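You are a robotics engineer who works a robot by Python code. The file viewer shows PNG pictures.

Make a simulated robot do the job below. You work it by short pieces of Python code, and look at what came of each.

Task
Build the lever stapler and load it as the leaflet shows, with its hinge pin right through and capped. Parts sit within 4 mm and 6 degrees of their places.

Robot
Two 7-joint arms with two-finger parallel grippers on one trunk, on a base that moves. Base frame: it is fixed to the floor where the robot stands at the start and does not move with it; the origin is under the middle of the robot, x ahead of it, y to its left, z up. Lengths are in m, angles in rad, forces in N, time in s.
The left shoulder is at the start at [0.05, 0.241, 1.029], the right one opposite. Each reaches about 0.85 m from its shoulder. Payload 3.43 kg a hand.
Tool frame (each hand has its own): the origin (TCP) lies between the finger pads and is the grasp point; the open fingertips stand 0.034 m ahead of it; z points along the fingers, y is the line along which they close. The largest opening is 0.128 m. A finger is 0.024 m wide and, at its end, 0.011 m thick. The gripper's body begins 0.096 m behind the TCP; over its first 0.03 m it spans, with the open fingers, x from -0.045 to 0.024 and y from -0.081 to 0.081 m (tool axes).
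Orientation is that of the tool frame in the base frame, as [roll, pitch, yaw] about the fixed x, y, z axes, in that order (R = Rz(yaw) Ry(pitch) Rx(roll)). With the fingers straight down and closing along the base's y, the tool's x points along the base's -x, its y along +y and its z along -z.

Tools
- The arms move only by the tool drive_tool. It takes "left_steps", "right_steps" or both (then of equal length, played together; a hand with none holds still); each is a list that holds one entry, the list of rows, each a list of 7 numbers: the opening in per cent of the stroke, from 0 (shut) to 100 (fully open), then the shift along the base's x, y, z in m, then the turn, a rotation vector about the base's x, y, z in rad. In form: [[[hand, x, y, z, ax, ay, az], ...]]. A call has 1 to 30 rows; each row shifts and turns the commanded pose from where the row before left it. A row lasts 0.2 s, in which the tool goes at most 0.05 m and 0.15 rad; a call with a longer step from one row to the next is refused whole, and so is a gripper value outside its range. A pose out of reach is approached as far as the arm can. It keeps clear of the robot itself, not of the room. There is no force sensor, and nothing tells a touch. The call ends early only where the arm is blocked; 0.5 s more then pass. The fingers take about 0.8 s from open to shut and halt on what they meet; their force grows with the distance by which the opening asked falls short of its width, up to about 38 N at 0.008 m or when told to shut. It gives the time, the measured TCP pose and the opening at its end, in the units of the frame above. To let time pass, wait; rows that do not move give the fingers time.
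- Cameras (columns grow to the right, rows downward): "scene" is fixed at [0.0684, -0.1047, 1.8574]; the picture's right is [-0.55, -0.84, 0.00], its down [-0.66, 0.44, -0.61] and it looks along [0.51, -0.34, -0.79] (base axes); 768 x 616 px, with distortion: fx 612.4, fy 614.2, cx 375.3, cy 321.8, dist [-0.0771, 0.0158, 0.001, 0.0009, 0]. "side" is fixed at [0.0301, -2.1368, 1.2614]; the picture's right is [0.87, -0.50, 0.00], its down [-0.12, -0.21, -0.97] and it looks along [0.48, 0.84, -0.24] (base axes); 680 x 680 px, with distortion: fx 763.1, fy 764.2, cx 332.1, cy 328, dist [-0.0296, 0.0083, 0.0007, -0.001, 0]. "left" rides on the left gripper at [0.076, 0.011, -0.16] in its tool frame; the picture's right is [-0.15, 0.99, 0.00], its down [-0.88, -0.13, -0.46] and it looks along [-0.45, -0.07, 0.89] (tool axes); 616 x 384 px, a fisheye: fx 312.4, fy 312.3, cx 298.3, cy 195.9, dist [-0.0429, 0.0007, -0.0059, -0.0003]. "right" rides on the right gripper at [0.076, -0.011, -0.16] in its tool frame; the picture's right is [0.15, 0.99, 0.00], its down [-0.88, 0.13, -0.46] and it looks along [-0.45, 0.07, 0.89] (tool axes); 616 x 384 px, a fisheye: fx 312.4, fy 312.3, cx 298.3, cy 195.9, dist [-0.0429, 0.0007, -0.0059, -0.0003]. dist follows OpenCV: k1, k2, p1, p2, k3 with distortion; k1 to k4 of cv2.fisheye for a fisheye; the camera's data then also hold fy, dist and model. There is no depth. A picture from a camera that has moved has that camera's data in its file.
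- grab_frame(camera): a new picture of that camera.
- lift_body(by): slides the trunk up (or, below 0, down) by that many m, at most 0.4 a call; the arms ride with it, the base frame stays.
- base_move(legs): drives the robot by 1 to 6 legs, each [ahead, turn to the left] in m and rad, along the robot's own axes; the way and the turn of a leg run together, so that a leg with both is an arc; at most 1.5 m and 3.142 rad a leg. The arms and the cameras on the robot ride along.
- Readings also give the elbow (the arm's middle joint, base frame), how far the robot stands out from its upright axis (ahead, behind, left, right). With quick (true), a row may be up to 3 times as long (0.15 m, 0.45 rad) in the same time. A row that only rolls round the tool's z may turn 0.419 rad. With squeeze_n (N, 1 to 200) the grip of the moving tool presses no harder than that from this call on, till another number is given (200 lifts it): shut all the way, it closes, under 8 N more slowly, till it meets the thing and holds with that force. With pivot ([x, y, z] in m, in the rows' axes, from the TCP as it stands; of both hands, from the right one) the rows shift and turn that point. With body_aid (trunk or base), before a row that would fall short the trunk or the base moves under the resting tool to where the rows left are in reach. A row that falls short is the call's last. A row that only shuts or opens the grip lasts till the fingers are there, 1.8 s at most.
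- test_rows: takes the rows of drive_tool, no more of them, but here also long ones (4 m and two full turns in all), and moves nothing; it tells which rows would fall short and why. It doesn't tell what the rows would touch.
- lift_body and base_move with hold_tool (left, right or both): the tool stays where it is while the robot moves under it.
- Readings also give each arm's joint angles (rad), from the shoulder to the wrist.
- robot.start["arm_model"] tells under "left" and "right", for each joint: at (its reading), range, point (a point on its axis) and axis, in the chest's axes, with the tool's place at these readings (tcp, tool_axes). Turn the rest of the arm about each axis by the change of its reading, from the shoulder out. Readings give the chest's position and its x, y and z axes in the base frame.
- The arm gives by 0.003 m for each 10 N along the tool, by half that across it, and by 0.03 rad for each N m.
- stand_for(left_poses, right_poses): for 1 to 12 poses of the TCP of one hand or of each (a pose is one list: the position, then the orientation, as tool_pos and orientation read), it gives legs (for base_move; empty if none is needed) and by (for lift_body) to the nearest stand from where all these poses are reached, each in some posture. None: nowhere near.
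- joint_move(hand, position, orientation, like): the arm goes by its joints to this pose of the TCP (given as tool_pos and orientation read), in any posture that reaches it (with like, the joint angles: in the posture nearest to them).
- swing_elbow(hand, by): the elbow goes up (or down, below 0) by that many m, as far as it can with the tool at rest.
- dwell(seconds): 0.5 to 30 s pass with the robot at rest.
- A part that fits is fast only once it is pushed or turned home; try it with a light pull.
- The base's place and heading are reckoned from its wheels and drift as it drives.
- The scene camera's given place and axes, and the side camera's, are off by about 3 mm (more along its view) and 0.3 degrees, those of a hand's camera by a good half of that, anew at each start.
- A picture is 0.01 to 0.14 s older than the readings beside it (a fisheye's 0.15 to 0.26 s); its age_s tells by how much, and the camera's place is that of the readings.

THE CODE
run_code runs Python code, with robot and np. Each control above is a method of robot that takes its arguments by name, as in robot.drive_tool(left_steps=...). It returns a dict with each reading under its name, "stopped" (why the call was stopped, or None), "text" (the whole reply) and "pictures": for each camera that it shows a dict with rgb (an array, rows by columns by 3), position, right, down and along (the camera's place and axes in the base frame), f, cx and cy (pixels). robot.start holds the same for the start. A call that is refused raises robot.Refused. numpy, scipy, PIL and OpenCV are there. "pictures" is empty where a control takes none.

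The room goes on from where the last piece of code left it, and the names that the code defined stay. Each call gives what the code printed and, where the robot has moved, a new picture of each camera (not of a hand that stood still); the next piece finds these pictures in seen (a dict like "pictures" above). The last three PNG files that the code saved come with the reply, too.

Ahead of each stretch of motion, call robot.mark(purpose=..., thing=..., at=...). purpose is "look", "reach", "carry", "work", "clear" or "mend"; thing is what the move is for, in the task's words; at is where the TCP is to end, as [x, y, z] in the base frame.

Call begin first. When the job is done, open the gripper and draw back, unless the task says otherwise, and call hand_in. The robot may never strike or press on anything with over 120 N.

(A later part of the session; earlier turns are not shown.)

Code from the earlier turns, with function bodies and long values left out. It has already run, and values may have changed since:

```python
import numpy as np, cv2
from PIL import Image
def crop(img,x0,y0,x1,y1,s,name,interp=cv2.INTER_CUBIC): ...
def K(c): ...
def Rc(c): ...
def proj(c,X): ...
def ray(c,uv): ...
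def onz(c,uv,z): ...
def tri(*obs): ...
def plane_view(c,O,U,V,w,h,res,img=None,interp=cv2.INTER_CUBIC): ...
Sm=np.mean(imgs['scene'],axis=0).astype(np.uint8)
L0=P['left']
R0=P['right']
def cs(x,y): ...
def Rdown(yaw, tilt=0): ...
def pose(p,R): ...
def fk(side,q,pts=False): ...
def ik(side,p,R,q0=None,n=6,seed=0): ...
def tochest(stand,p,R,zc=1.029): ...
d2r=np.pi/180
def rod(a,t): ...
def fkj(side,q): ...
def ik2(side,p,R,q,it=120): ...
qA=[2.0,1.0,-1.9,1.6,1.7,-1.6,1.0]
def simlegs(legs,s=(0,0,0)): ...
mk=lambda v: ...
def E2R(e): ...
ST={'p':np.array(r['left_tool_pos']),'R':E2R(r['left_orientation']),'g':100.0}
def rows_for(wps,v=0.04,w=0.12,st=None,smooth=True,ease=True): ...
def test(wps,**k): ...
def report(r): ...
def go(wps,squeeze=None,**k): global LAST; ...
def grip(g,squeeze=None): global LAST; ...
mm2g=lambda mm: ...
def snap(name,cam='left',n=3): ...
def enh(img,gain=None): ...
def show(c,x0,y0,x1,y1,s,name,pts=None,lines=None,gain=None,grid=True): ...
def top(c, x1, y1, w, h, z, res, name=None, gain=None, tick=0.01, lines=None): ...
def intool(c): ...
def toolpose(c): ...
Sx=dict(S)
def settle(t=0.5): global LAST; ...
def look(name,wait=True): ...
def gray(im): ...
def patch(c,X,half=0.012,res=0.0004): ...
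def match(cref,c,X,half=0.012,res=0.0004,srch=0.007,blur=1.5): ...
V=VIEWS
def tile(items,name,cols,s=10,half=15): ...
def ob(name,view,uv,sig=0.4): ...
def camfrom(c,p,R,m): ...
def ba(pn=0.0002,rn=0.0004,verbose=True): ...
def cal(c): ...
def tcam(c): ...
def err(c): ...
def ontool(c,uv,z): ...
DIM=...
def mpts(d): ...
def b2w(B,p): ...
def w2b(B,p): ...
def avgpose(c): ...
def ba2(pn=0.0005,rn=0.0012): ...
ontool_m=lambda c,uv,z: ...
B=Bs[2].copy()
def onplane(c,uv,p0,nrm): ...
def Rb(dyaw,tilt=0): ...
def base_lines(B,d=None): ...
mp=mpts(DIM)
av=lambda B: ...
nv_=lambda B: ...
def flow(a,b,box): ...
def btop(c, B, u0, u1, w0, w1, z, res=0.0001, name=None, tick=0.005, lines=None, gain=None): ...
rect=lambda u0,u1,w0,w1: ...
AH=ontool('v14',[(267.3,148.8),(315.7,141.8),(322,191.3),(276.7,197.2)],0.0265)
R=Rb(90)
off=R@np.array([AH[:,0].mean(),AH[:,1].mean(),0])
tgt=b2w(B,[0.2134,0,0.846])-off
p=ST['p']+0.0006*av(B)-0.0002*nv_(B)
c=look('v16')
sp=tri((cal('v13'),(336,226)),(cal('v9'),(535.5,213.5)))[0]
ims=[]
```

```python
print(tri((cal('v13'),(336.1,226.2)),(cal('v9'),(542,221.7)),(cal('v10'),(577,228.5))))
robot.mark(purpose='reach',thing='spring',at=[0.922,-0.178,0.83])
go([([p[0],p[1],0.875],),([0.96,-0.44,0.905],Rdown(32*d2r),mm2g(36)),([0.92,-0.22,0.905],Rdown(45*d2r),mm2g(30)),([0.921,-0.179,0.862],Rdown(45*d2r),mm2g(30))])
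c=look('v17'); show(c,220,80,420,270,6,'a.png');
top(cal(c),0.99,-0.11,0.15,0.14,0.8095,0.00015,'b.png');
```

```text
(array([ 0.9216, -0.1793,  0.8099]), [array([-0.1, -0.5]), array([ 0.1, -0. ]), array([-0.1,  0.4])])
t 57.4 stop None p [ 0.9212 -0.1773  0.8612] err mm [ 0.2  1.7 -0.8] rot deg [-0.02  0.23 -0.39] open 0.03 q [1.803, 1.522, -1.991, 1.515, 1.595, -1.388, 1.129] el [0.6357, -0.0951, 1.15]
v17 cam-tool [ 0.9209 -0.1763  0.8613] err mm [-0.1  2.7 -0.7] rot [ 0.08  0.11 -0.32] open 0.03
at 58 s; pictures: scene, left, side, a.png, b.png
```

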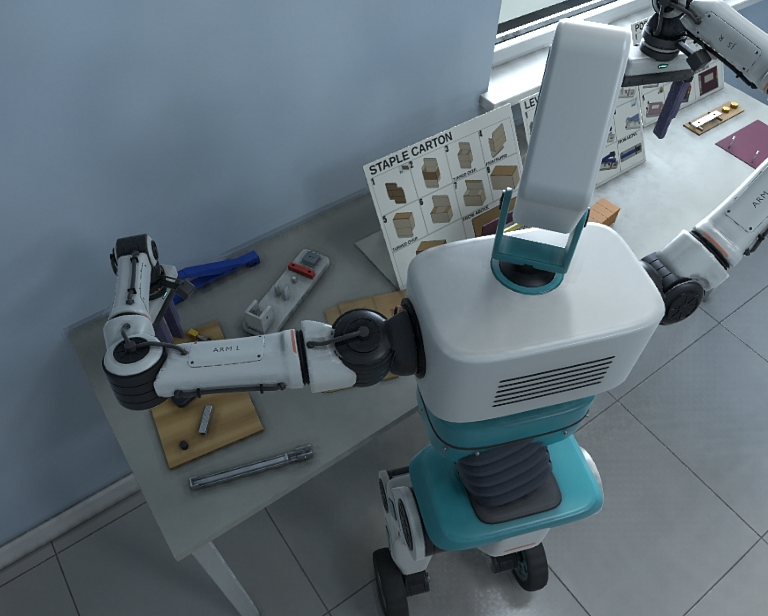

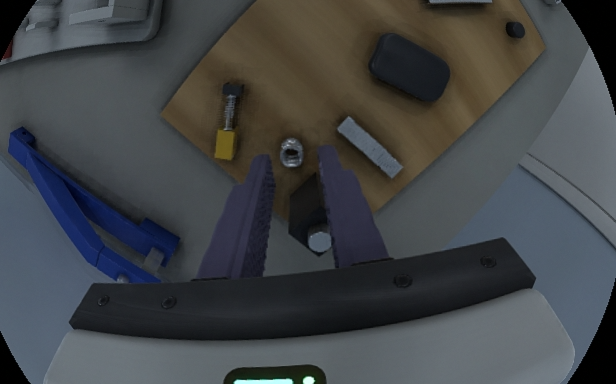

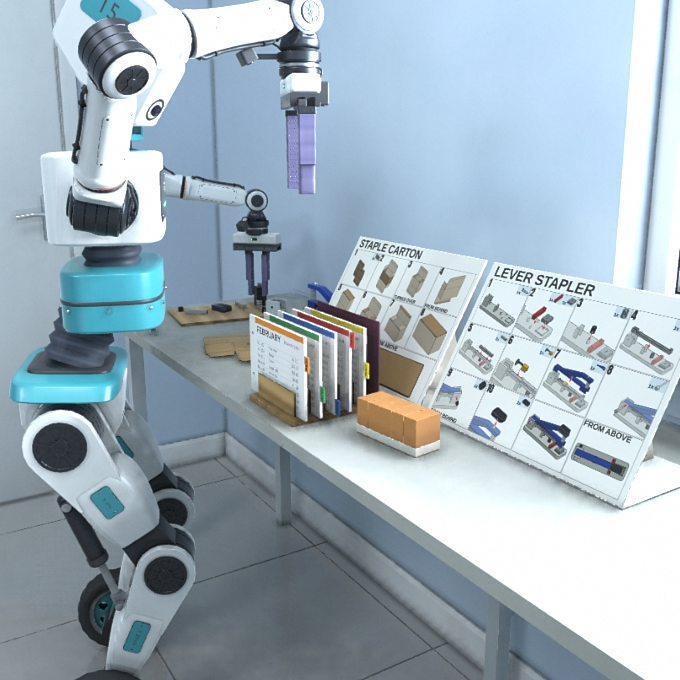

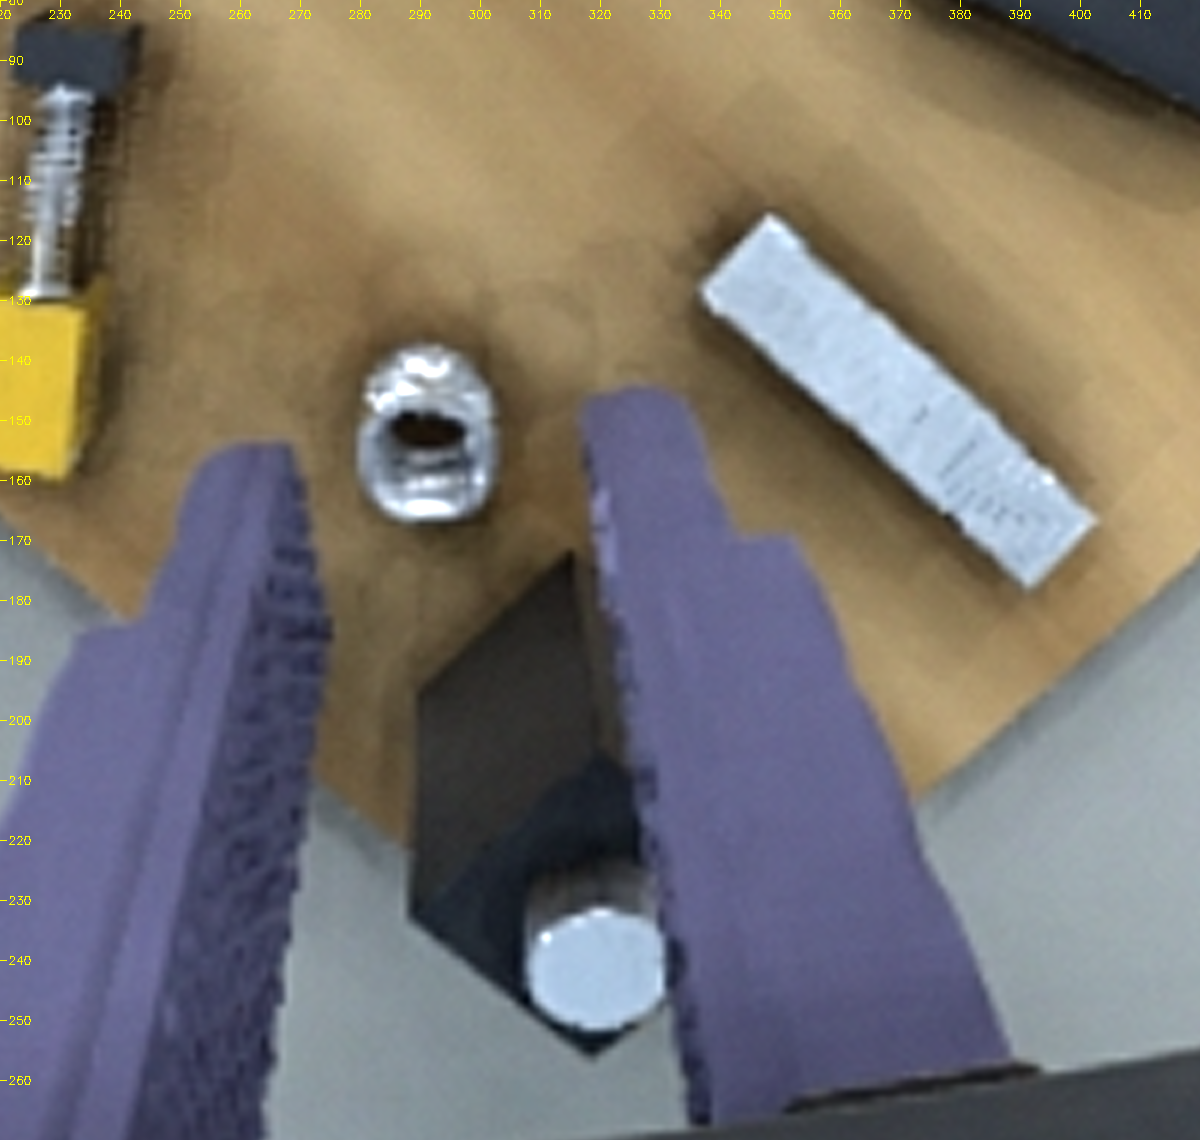

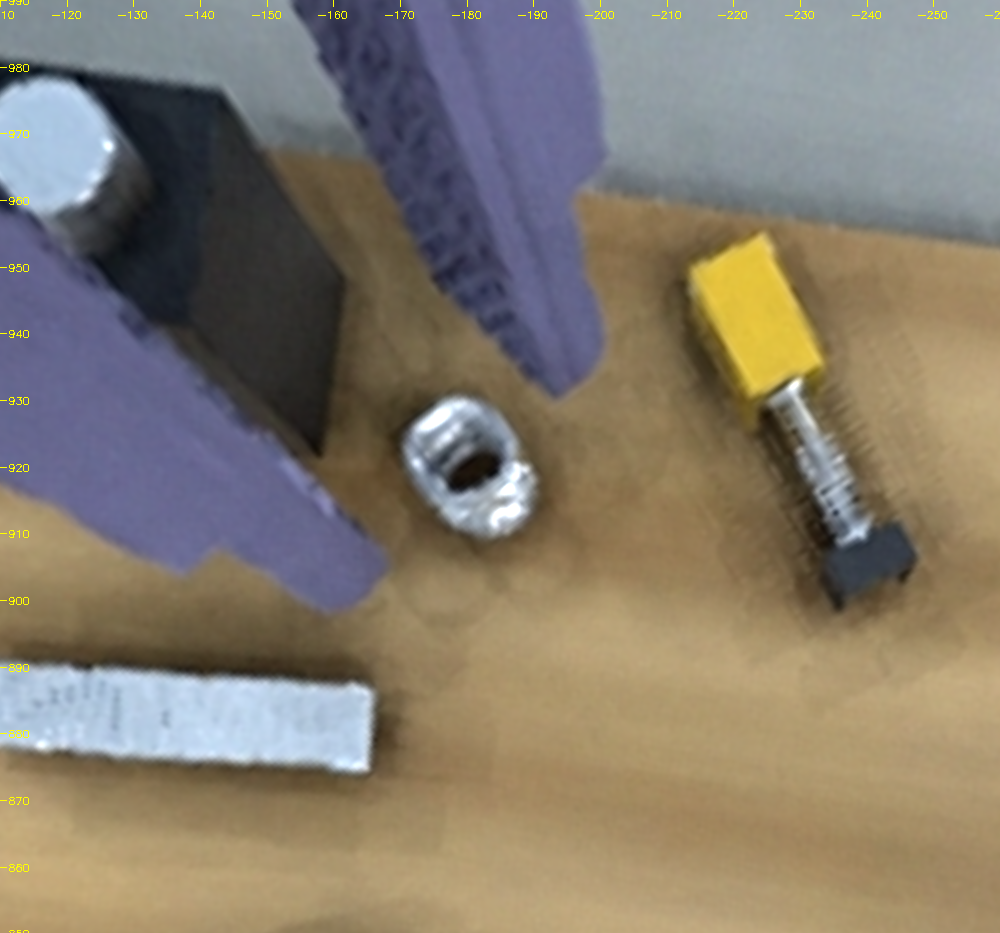

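```python
tgt=np.array([0.9222,-0.1787-0.0013,0.8315])
go([(tgt+[0,0,0.016],None,mm2g(26)),(tgt,)],v=0.02)
grip(0,squeeze=20)
c=look('v18'); show(c,240,120,360,240,9,'a.png');
```

```text
t 58.9 stop None p [ 0.9221 -0.1789  0.8311] err mm [-0.1  1.1 -0.4] rot deg [0.1  0.19 0.13] open 0.0261 q [1.737, 1.496, -2.021, 1.497, 1.606, -1.29, 1.143] el [0.6478, -0.0983, 1.1517]
t 59.8 stop None p [ 0.9221 -0.1789  0.8309] err mm [-0.1  1.1 -0.6] rot deg [0.1  0.19 0.13] open 0.0162 q [1.735, 1.496, -2.021, 1.497, 1.606, -1.29, 1.143] el [0.6478, -0.0983, 1.1517]
v18 cam-tool [ 0.9214 -0.1778  0.8311] err mm [-0.8  2.2 -0.4] rot [0.1  0.23 0.19] open 0.0162
at 60 s; pictures: scene, left, side, a.png
```

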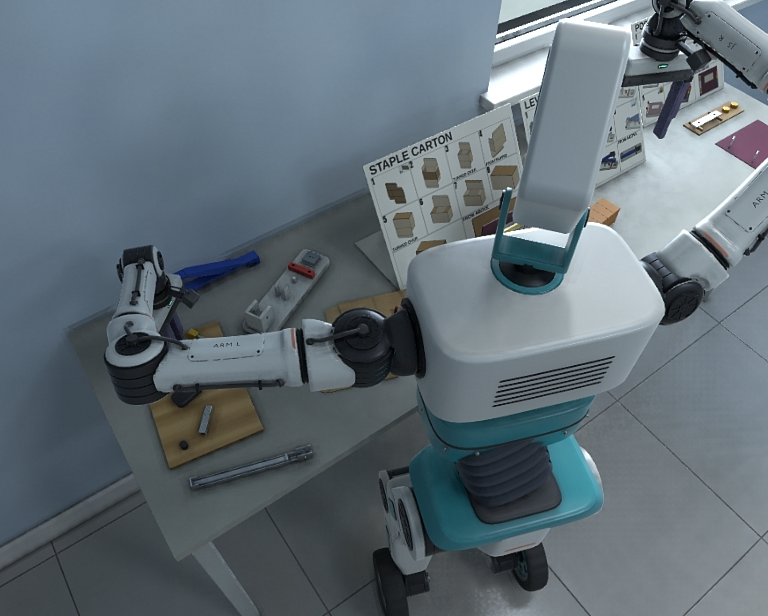

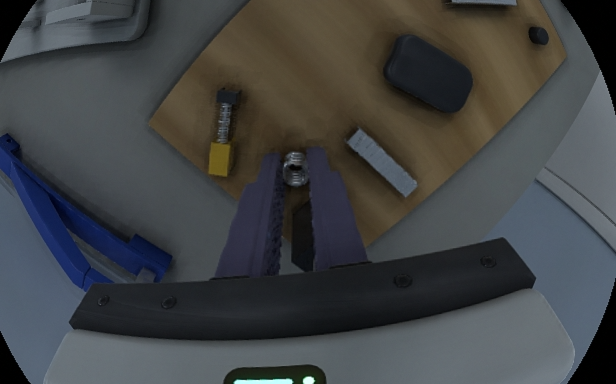

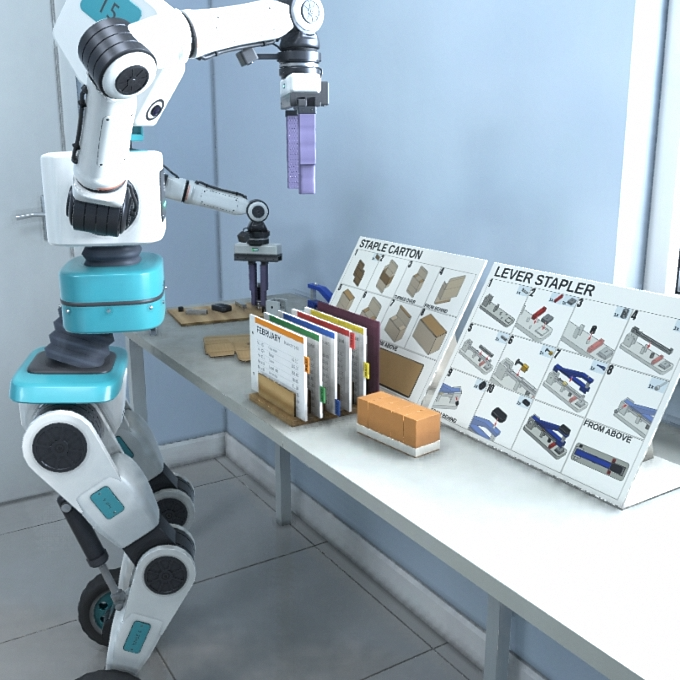

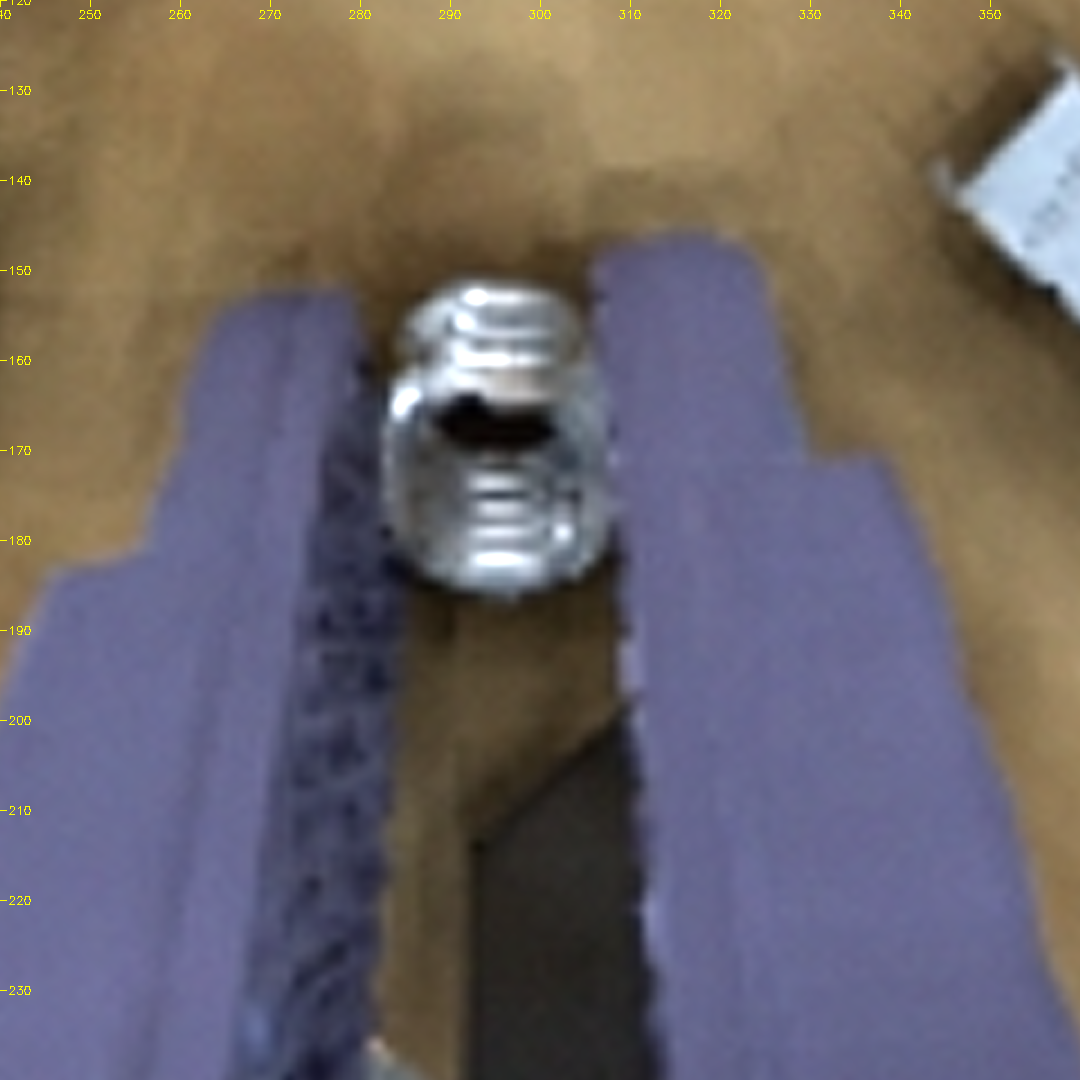

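```python
sh=ontool('v18',(295.5,174.3),0.0215); print(sh)
R=Rb(90); off=R@np.array([sh[0],sh[1],0])
tgt=b2w(B,[DIM['us'],0,0.859])-off
robot.mark(purpose='carry',thing='spring',at=[float(tgt[0]),float(tgt[1]),0.8416])
go([(ST['p']+[0,0,0.04],),([0.925,-0.23,0.915],Rdown(41*d2r)),([0.945,-0.43,0.915],R),(tgt+[0,0,0.02],),(tgt,)])
c=look('v19')
btop(cal(c),B,0.075,0.24,-0.045,0.045,0.801,0.00012,'b.png',lines=[rect(0.198,0.2288,-0.0175,0.0175)]);
show(cal(c),240,110,360,230,9,'a.png',pts=b2w(B,[mp['sp']]));
print(w2b(B,c['cp']),w2b(B,c['tp']))
```

```text
[-0.0004  0.0001  0.0215]
t 63.0 stop None p [ 0.9496 -0.4793  0.8608] err mm [-2.2  0.5  1.8] rot deg [-0.05 -0.22 -0.1 ] open 0.0162 q [1.684, 0.85, -1.909, 1.529, 1.655, -1.319, 1.508] el [0.7786, -0.242, 1.1689]
v19 cam-tool [ 0.9509 -0.4787  0.8601] err mm [-1.   1.1  1.1] rot [ 0.15 -0.23 -0.09] open 0.0162
[ 0.1361 -0.0008  0.8601] [ 0.1359 -0.0021  0.8611]
at 63 s; pictures: scene, left, side, b.png, a.png
```

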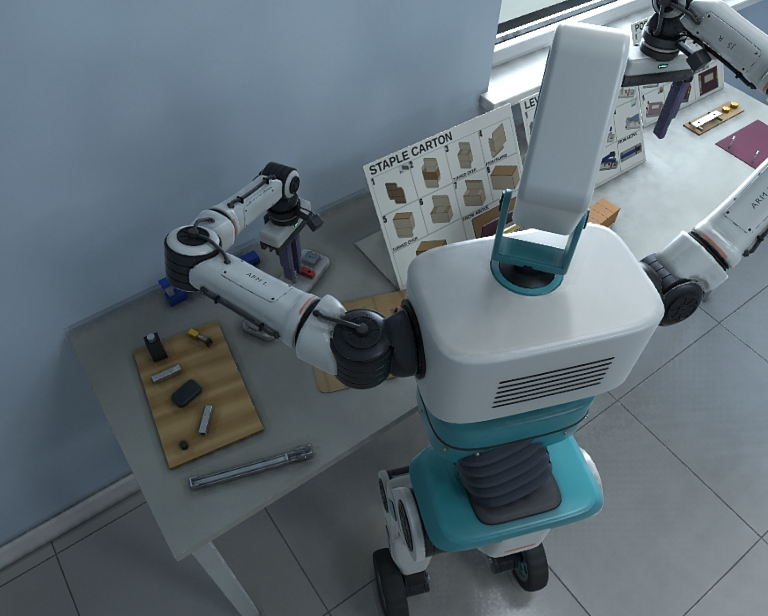

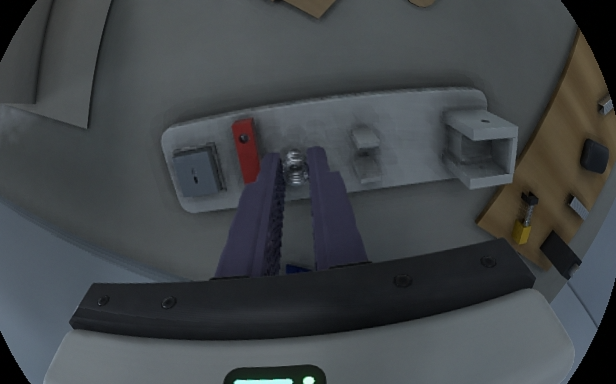

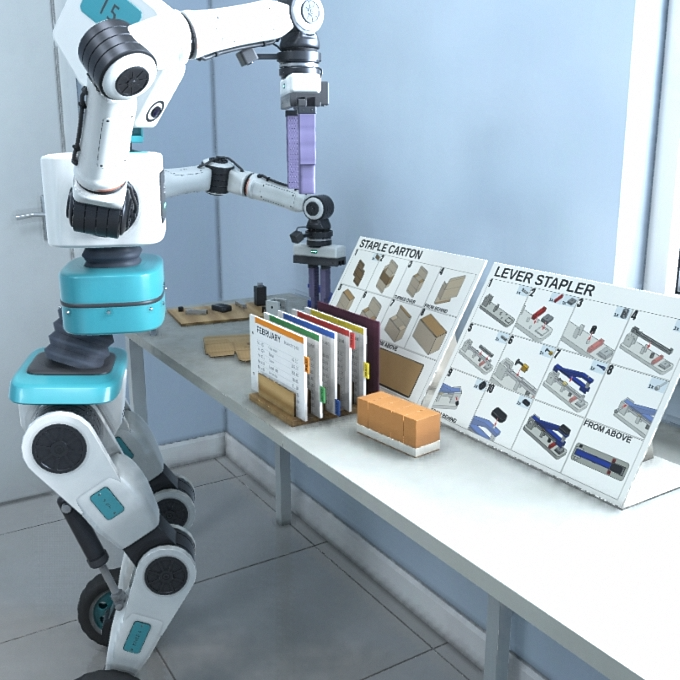

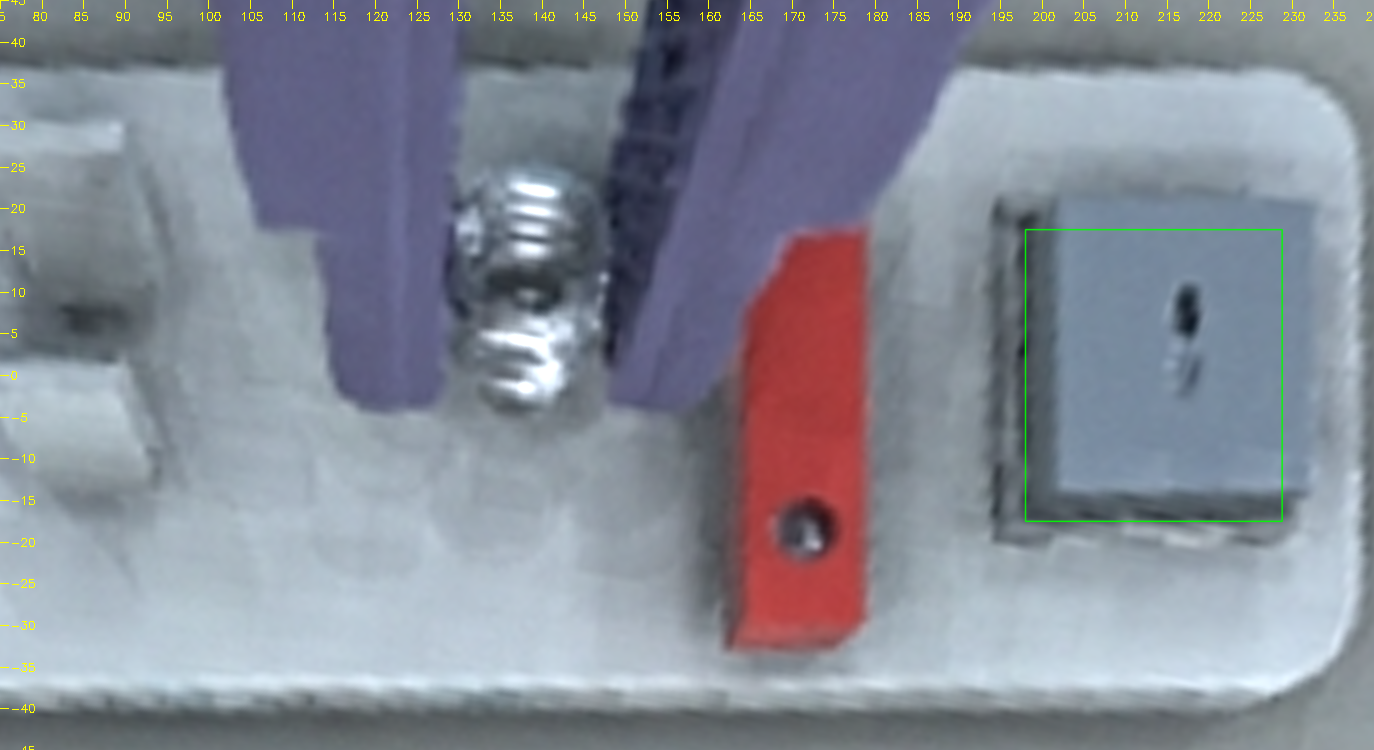

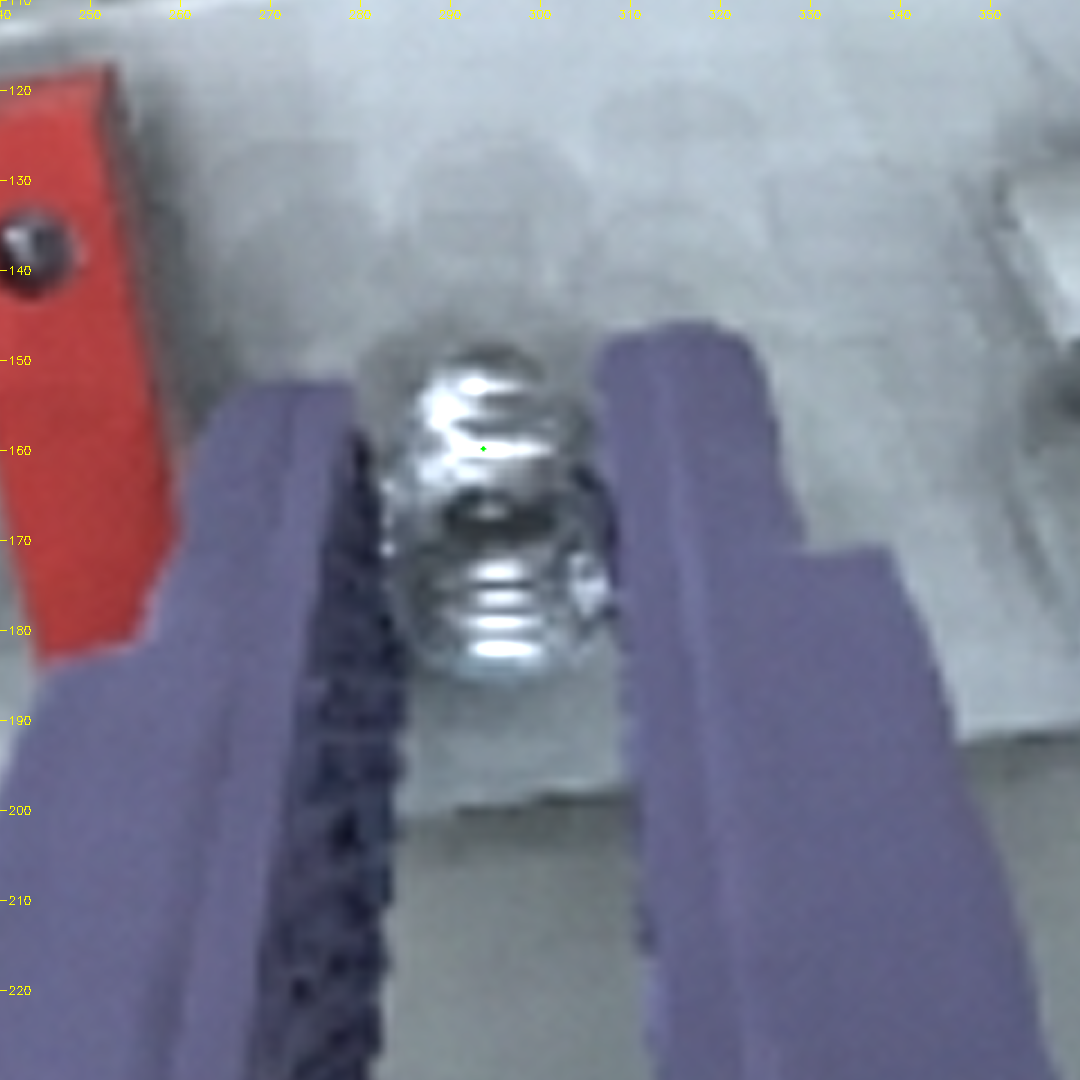

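```python
p=ST['p']+0.0011*av(B)+0.0011*nv_(B)
go([([p[0],p[1],0.855],),([p[0],p[1],0.8375],)],v=0.006,smooth=False)
c=look('v20')
show(cal(c),220,110,380,230,8,'a.png',pts=b2w(B,[mp['sp']]));
print(w2b(B,c['cp']),w2b(B,c['tp']))
```

```text
t 64.7 stop None p [ 0.9517 -0.4791  0.8418] err mm [-1.6  1.1  4.3] rot deg [ 0.   -0.32 -0.1 ] open 0.0162 q [1.641, 0.836, -1.911, 1.503, 1.635, -1.286, 1.501] el [0.7796, -0.2457, 1.1572]
v20 cam-tool [ 0.9525 -0.4788  0.8409] err mm [-0.9  1.4  3.4] rot [ 0.12 -0.3  -0.11] open 0.0162
[0.1369 0.0006 0.8409] [ 0.1369 -0.0003  0.8418]
at 65 s; pictures: scene, left, side, a.png
```

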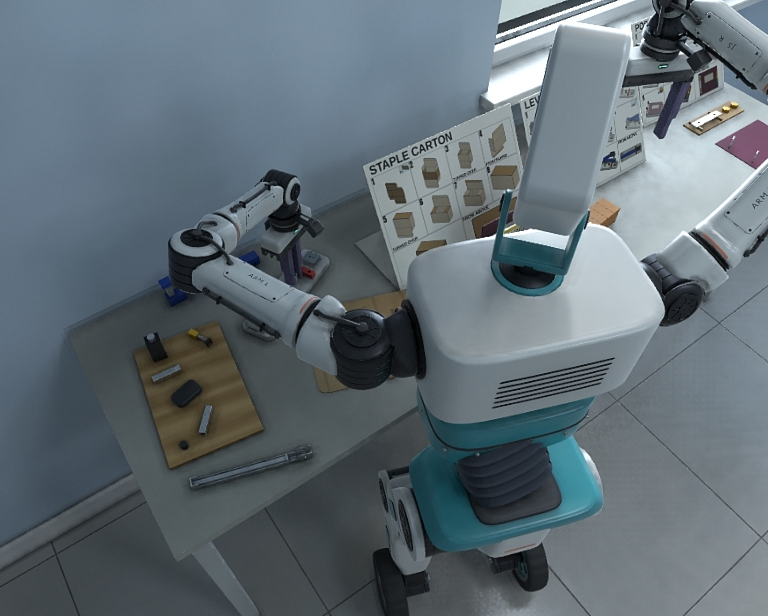

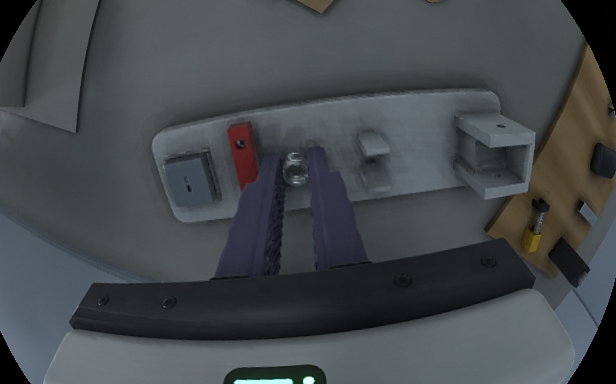

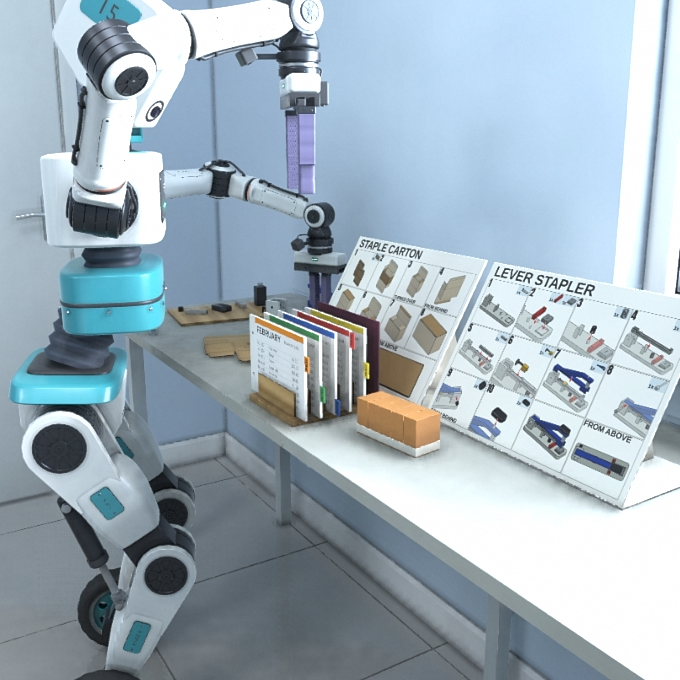

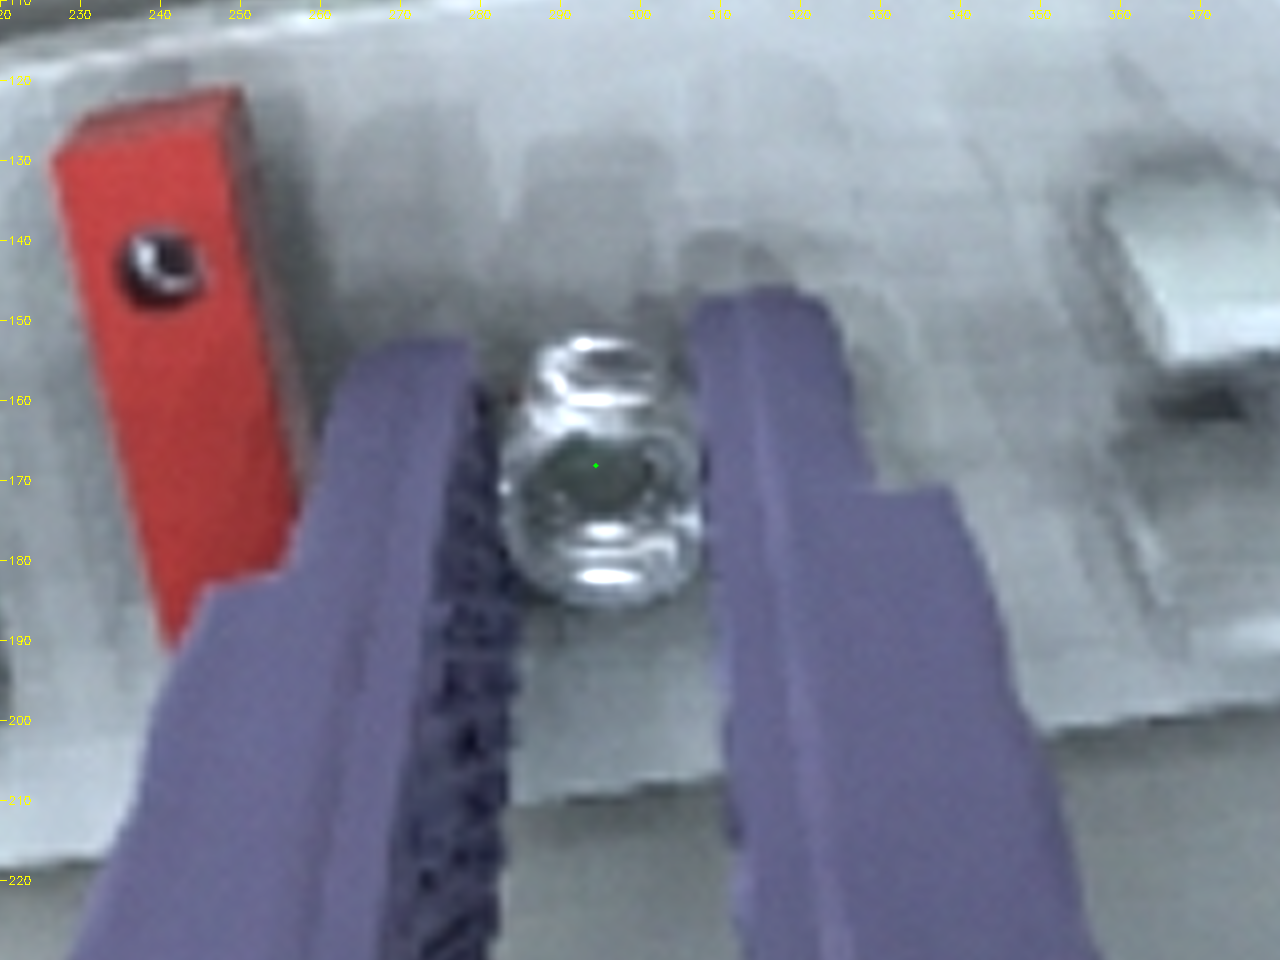

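```python
robot.mark(purpose='clear',thing='spring',at=[float(p[0]),float(p[1]),0.88])
go([([p[0],p[1],0.8405],)],v=0.01)
grip(mm2g(23),squeeze=200)
for ug,tl in [(0.055,-20),(0.055,-30),(0.115,-15),(0.115,-5)]:
    g=np.array([0.567,-0.296,0.79])+(ug+0.013)*np.array([np.cos(73*d2r),np.sin(73*d2r),0]); Rg=Rdown(73*d2r,tl*d2r); tcp=g-0.028*Rg[:,2]
    print(ug,tl,tcp)
    test([([p[0],p[1],0.88],),([0.90,-0.40,0.91],Rdown(35*d2r)),([0.72,-0.19,0.91],Rdown(60*d2r,tl*0.7*d2r),mm2g(40)),(tcp+[0,0,0.07],Rg),(tcp,)])
    print(ik2('left',*tochest((0.3653,-0.5784,-0.362),tcp,Rg,1.149),qA))
```

```text
t 65.6 stop None p [ 0.9518 -0.4792  0.8418] err mm [-1.5  1.   1.3] rot deg [ 0.14 -0.31 -0.16] open 0.0162 q [1.642, 0.836, -1.911, 1.504, 1.635, -1.288, 1.501] el [0.7796, -0.2457, 1.1572]
t 66.6 stop None p [ 0.9524 -0.4792  0.8407] err mm [-0.9  1.   0.2] rot deg [ 0.14 -0.31 -0.16] open 0.0233 q [1.641, 0.836, -1.911, 1.506, 1.634, -1.286, 1.503] el [0.7796, -0.2457, 1.1572]
0.055 -20 [ 0.5897 -0.2218  0.8163]
17 every row is in reach
(np.float64(9.122117803845385e-16), np.float64(0.180432304118459), array([ 0.6688,  2.3042, -1.7578,  2.3328,  2.0411, -0.5873,  1.146 ]), array([-0.0725,  0.4847,  0.149 ]))
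0.055 -30 [ 0.591  -0.2176  0.8142]
17 every row is in reach
(np.float64(1.3619179192232921e-15), np.float64(0.3050686808367269), array([ 0.8452,  2.2606, -1.8625,  2.1619,  2.2586, -0.8072,  0.908 ]), array([-0.0903,  0.4926,  0.1168]))
0.115 -15 [ 0.6065 -0.1667  0.817 ]
17 every row is in reach
(np.float64(8.550754458161312e-16), np.float64(0.24316704130884048), array([ 0.7075,  2.3225, -1.748 ,  2.2121,  2.045 , -0.6527,  1.0883]), array([-0.0809,  0.4812,  0.1476]))
0.115 -5 [ 0.6051 -0.1713  0.8179]
17 every row is in reach
(np.float64(4.516345199638926e-16), np.float64(0.1355337480890264), array([ 0.5548,  2.3462, -1.6792,  2.3777,  1.6184, -0.476 ,  1.5421]), array([-0.0587,  0.4765,  0.1712]))
at 67 s; pictures: scene, left, side
```

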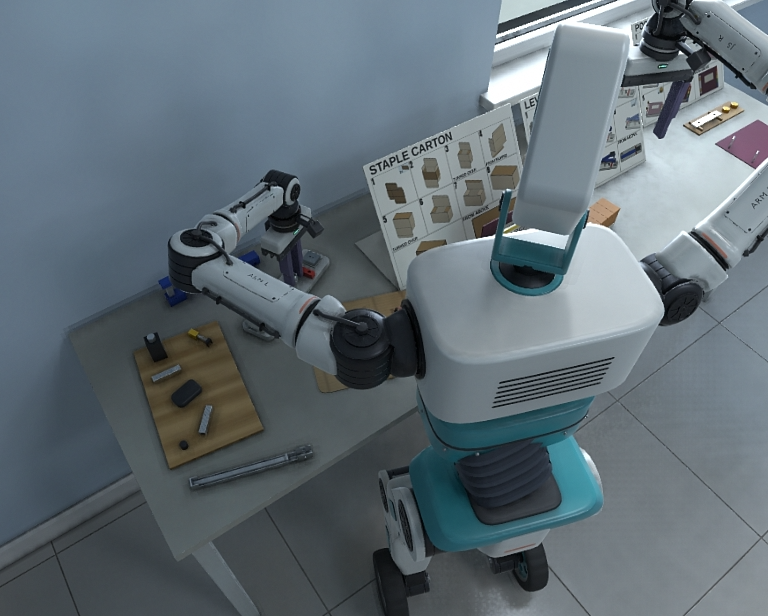

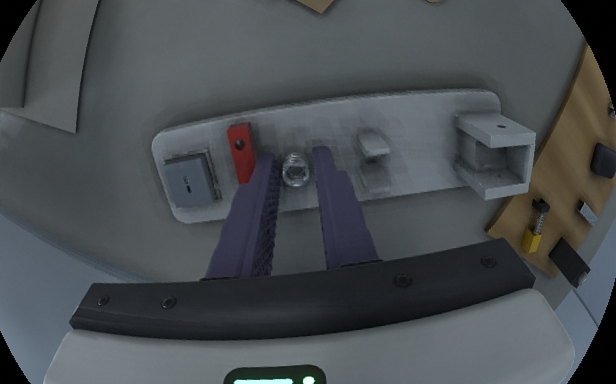

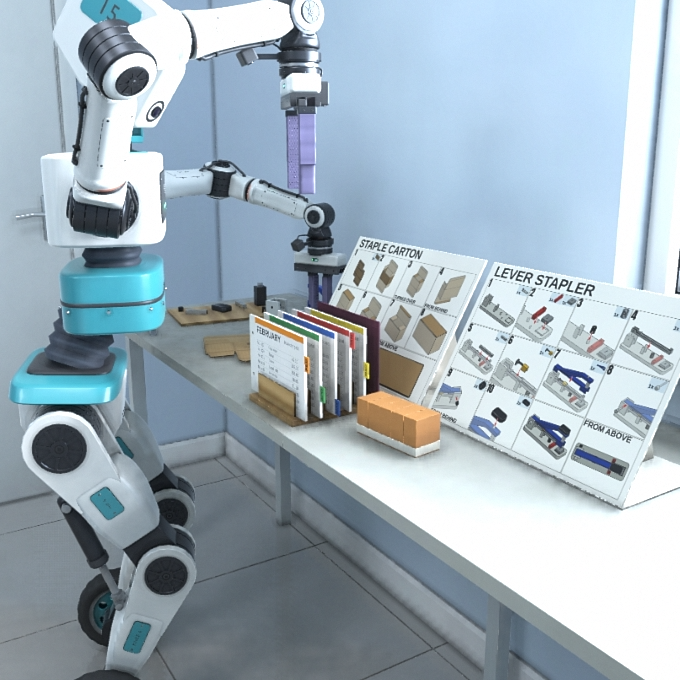

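```python
robot.mark(purpose='reach',thing='magazine',at=[0.59,-0.22,0.815])
go([([p[0],p[1],0.885],),([0.90,-0.40,0.915],Rdown(35*d2r)),([0.70,-0.19,0.905],Rdown(60*d2r,-15*d2r),mm2g(42))])
c=look('v21')
go([([0.592,-0.215,0.885],Rdown(73*d2r,-22*d2r))])
c=look('v22')
show(V['v21'],330,0,560,280,4,'a.png'); show(c,220,0,380,280,4,'b.png');
```

```text
t 69.5 stop None p [ 0.701  -0.1884  0.9049] err mm [ 1.   1.6 -0.1] rot deg [-0.07 -0.44 -0.04] open 0.0422 q [1.789, 2.204, -1.726, 2.128, 1.728, -1.707, 1.367] el [0.4357, -0.0673, 1.1114]
v21 cam-tool [ 0.7    -0.1881  0.9062] err mm [0.  1.9 1.2] rot [ 0.15 -0.25  0.06] open 0.0422
t 71.3 stop None p [ 0.5924 -0.214   0.8862] err mm [0.4 1.  1.2] rot deg [ 0.31  0.05 -0.26] open 0.0422 q [1.344, 2.559, -1.742, 2.346, 1.887, -1.309, 1.297] el [0.3361, -0.1107, 1.2066]
v22 cam-tool [ 0.5922 -0.2134  0.8849] err mm [ 0.2  1.6 -0.1] rot [ 0.25  0.01 -0.28] open 0.0422
at 72 s; pictures: scene, left, side, a.png, b.png
```

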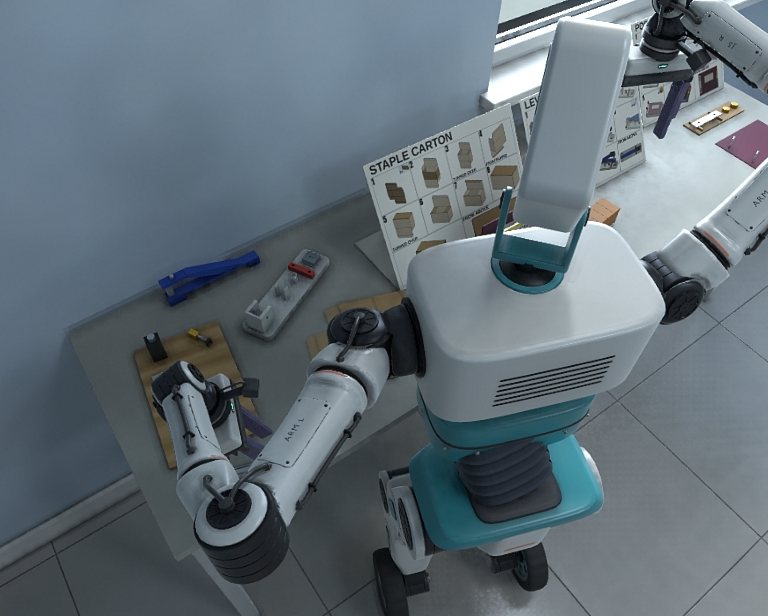

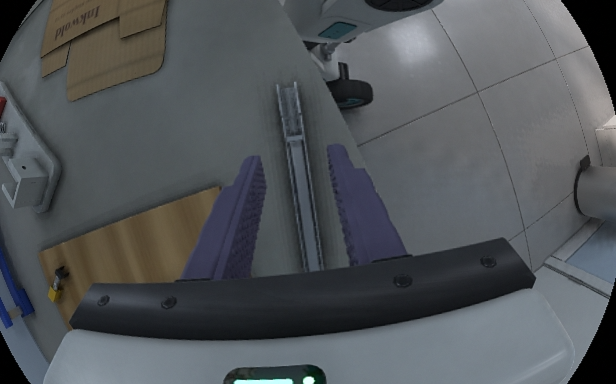

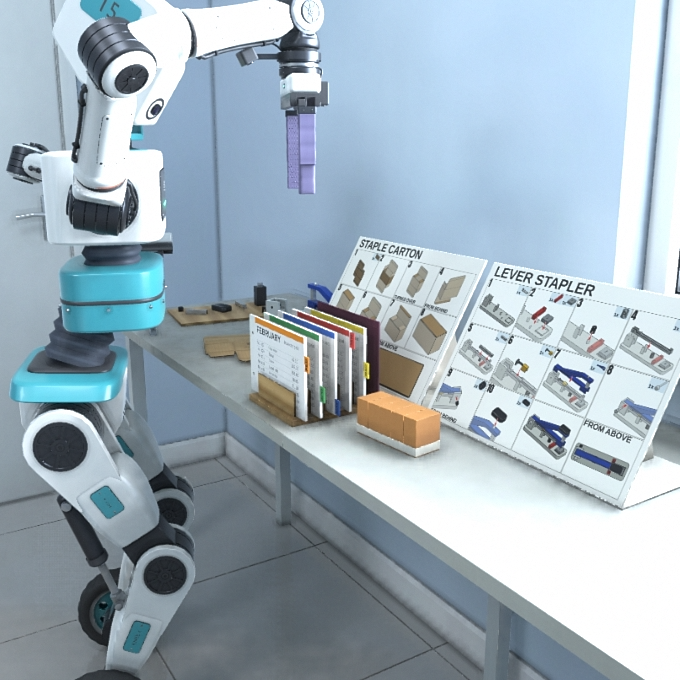

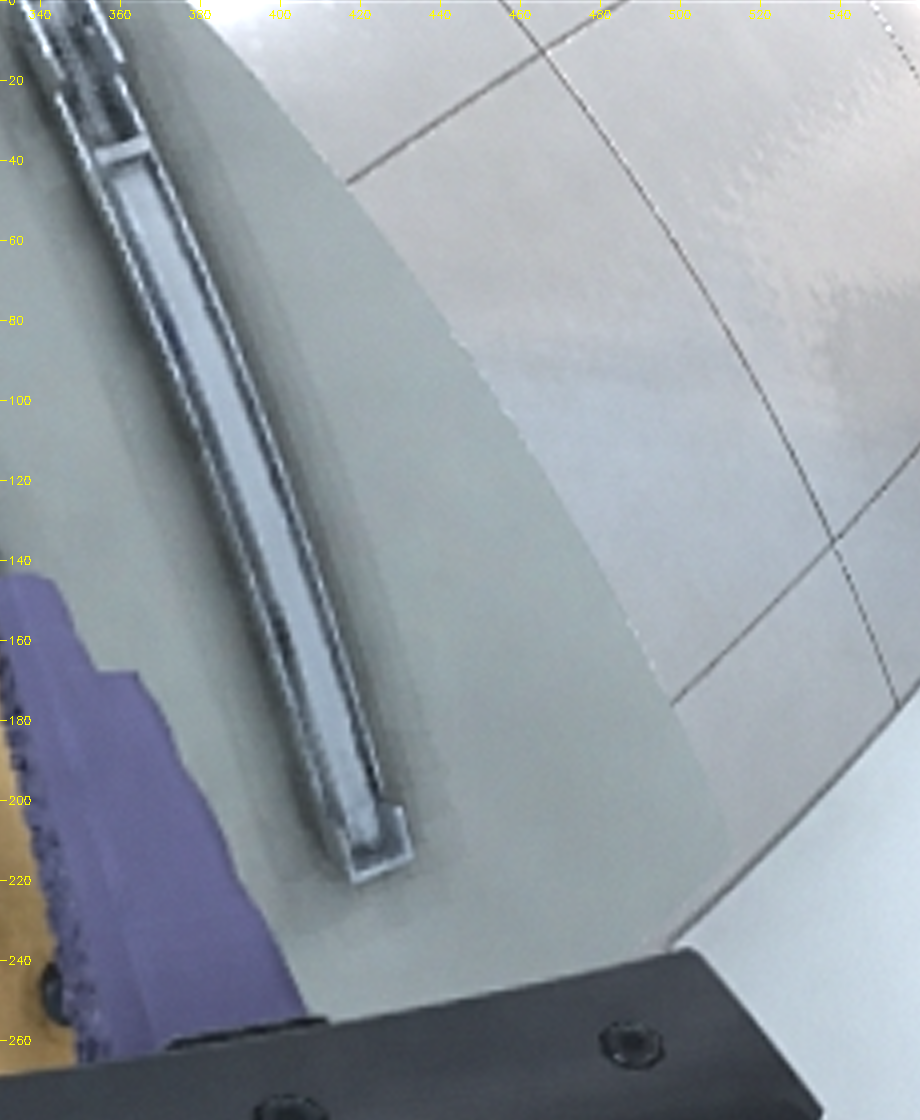

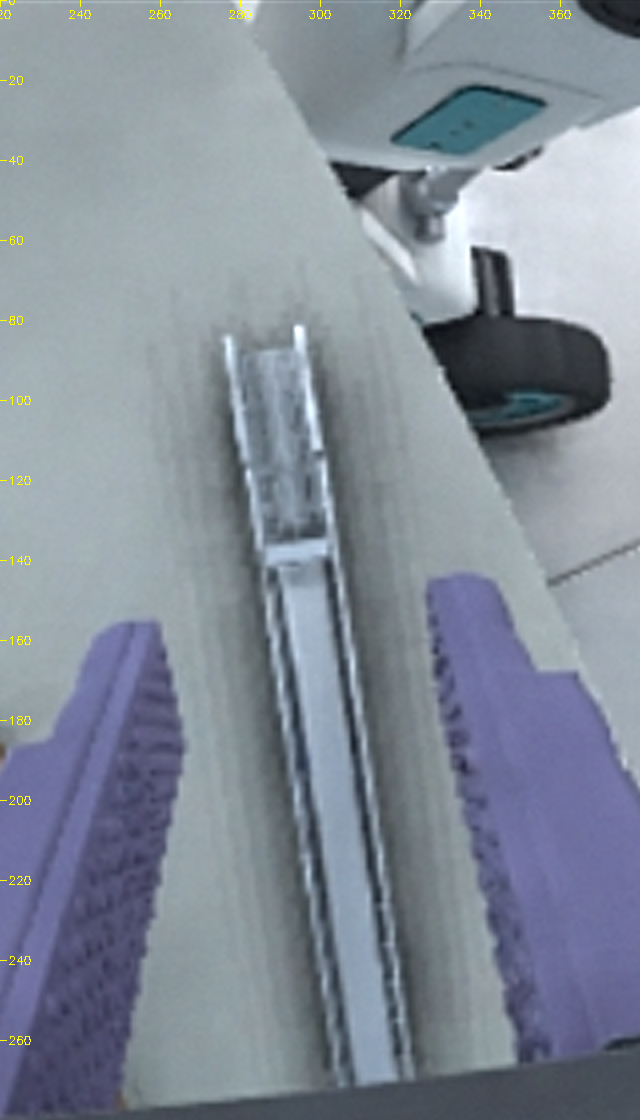

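```python
print(tri((cal('v21'),(360.5,37.3)),(cal('v22'),(294.5,137.3))))
print(onz(cal('v21'),[(418,220.3),(432.5,213.7),(429.5,201.5)],0.805), onz(cal('v22'),[(277,83.5),(295,81.2),(282,116.5),(299.7,113)],0.803))
Mg=np.array([0.571,-0.2835,73*d2r])
ims=[btop(cal(k),Mg,-0.03,0.23,-0.025,0.025,0.795,0.00018,tick=0.01) for k in ['v21','v22']]
Sx['f32']=Sm.astype(np.float32); L0x=dict(L0); L0x['f32']=L0['rgb'].astype(np.float32); R0x=dict(R0); R0x['f32']=R0['rgb'].astype(np.float32)
Mg0=Mg-[0.005,-0.013,0]
ims+=[btop(cc,Mg0,-0.03,0.23,-0.025,0.025,0.795,0.00018,tick=0.01) for cc in [Sx,L0x,R0x]]
Image.fromarray(np.vstack(ims)).save('a.png')
show(V['v22'],260,70,325,160,12,'b.png');
```

```text
(array([ 0.5817, -0.2494,  0.796 ]), [array([0.1, 0.1]), array([-0. , -0.1])])
[[ 0.6423 -0.0797  0.805 ]
 [ 0.6266 -0.0756  0.805 ]
 [ 0.6228 -0.0879  0.805 ]] [[ 0.5752 -0.297   0.803 ]
 [ 0.5607 -0.2921  0.803 ]
 [ 0.5835 -0.2689  0.803 ]
 [ 0.569  -0.2652  0.803 ]]
at 72 s; pictures: a.png, b.png
```

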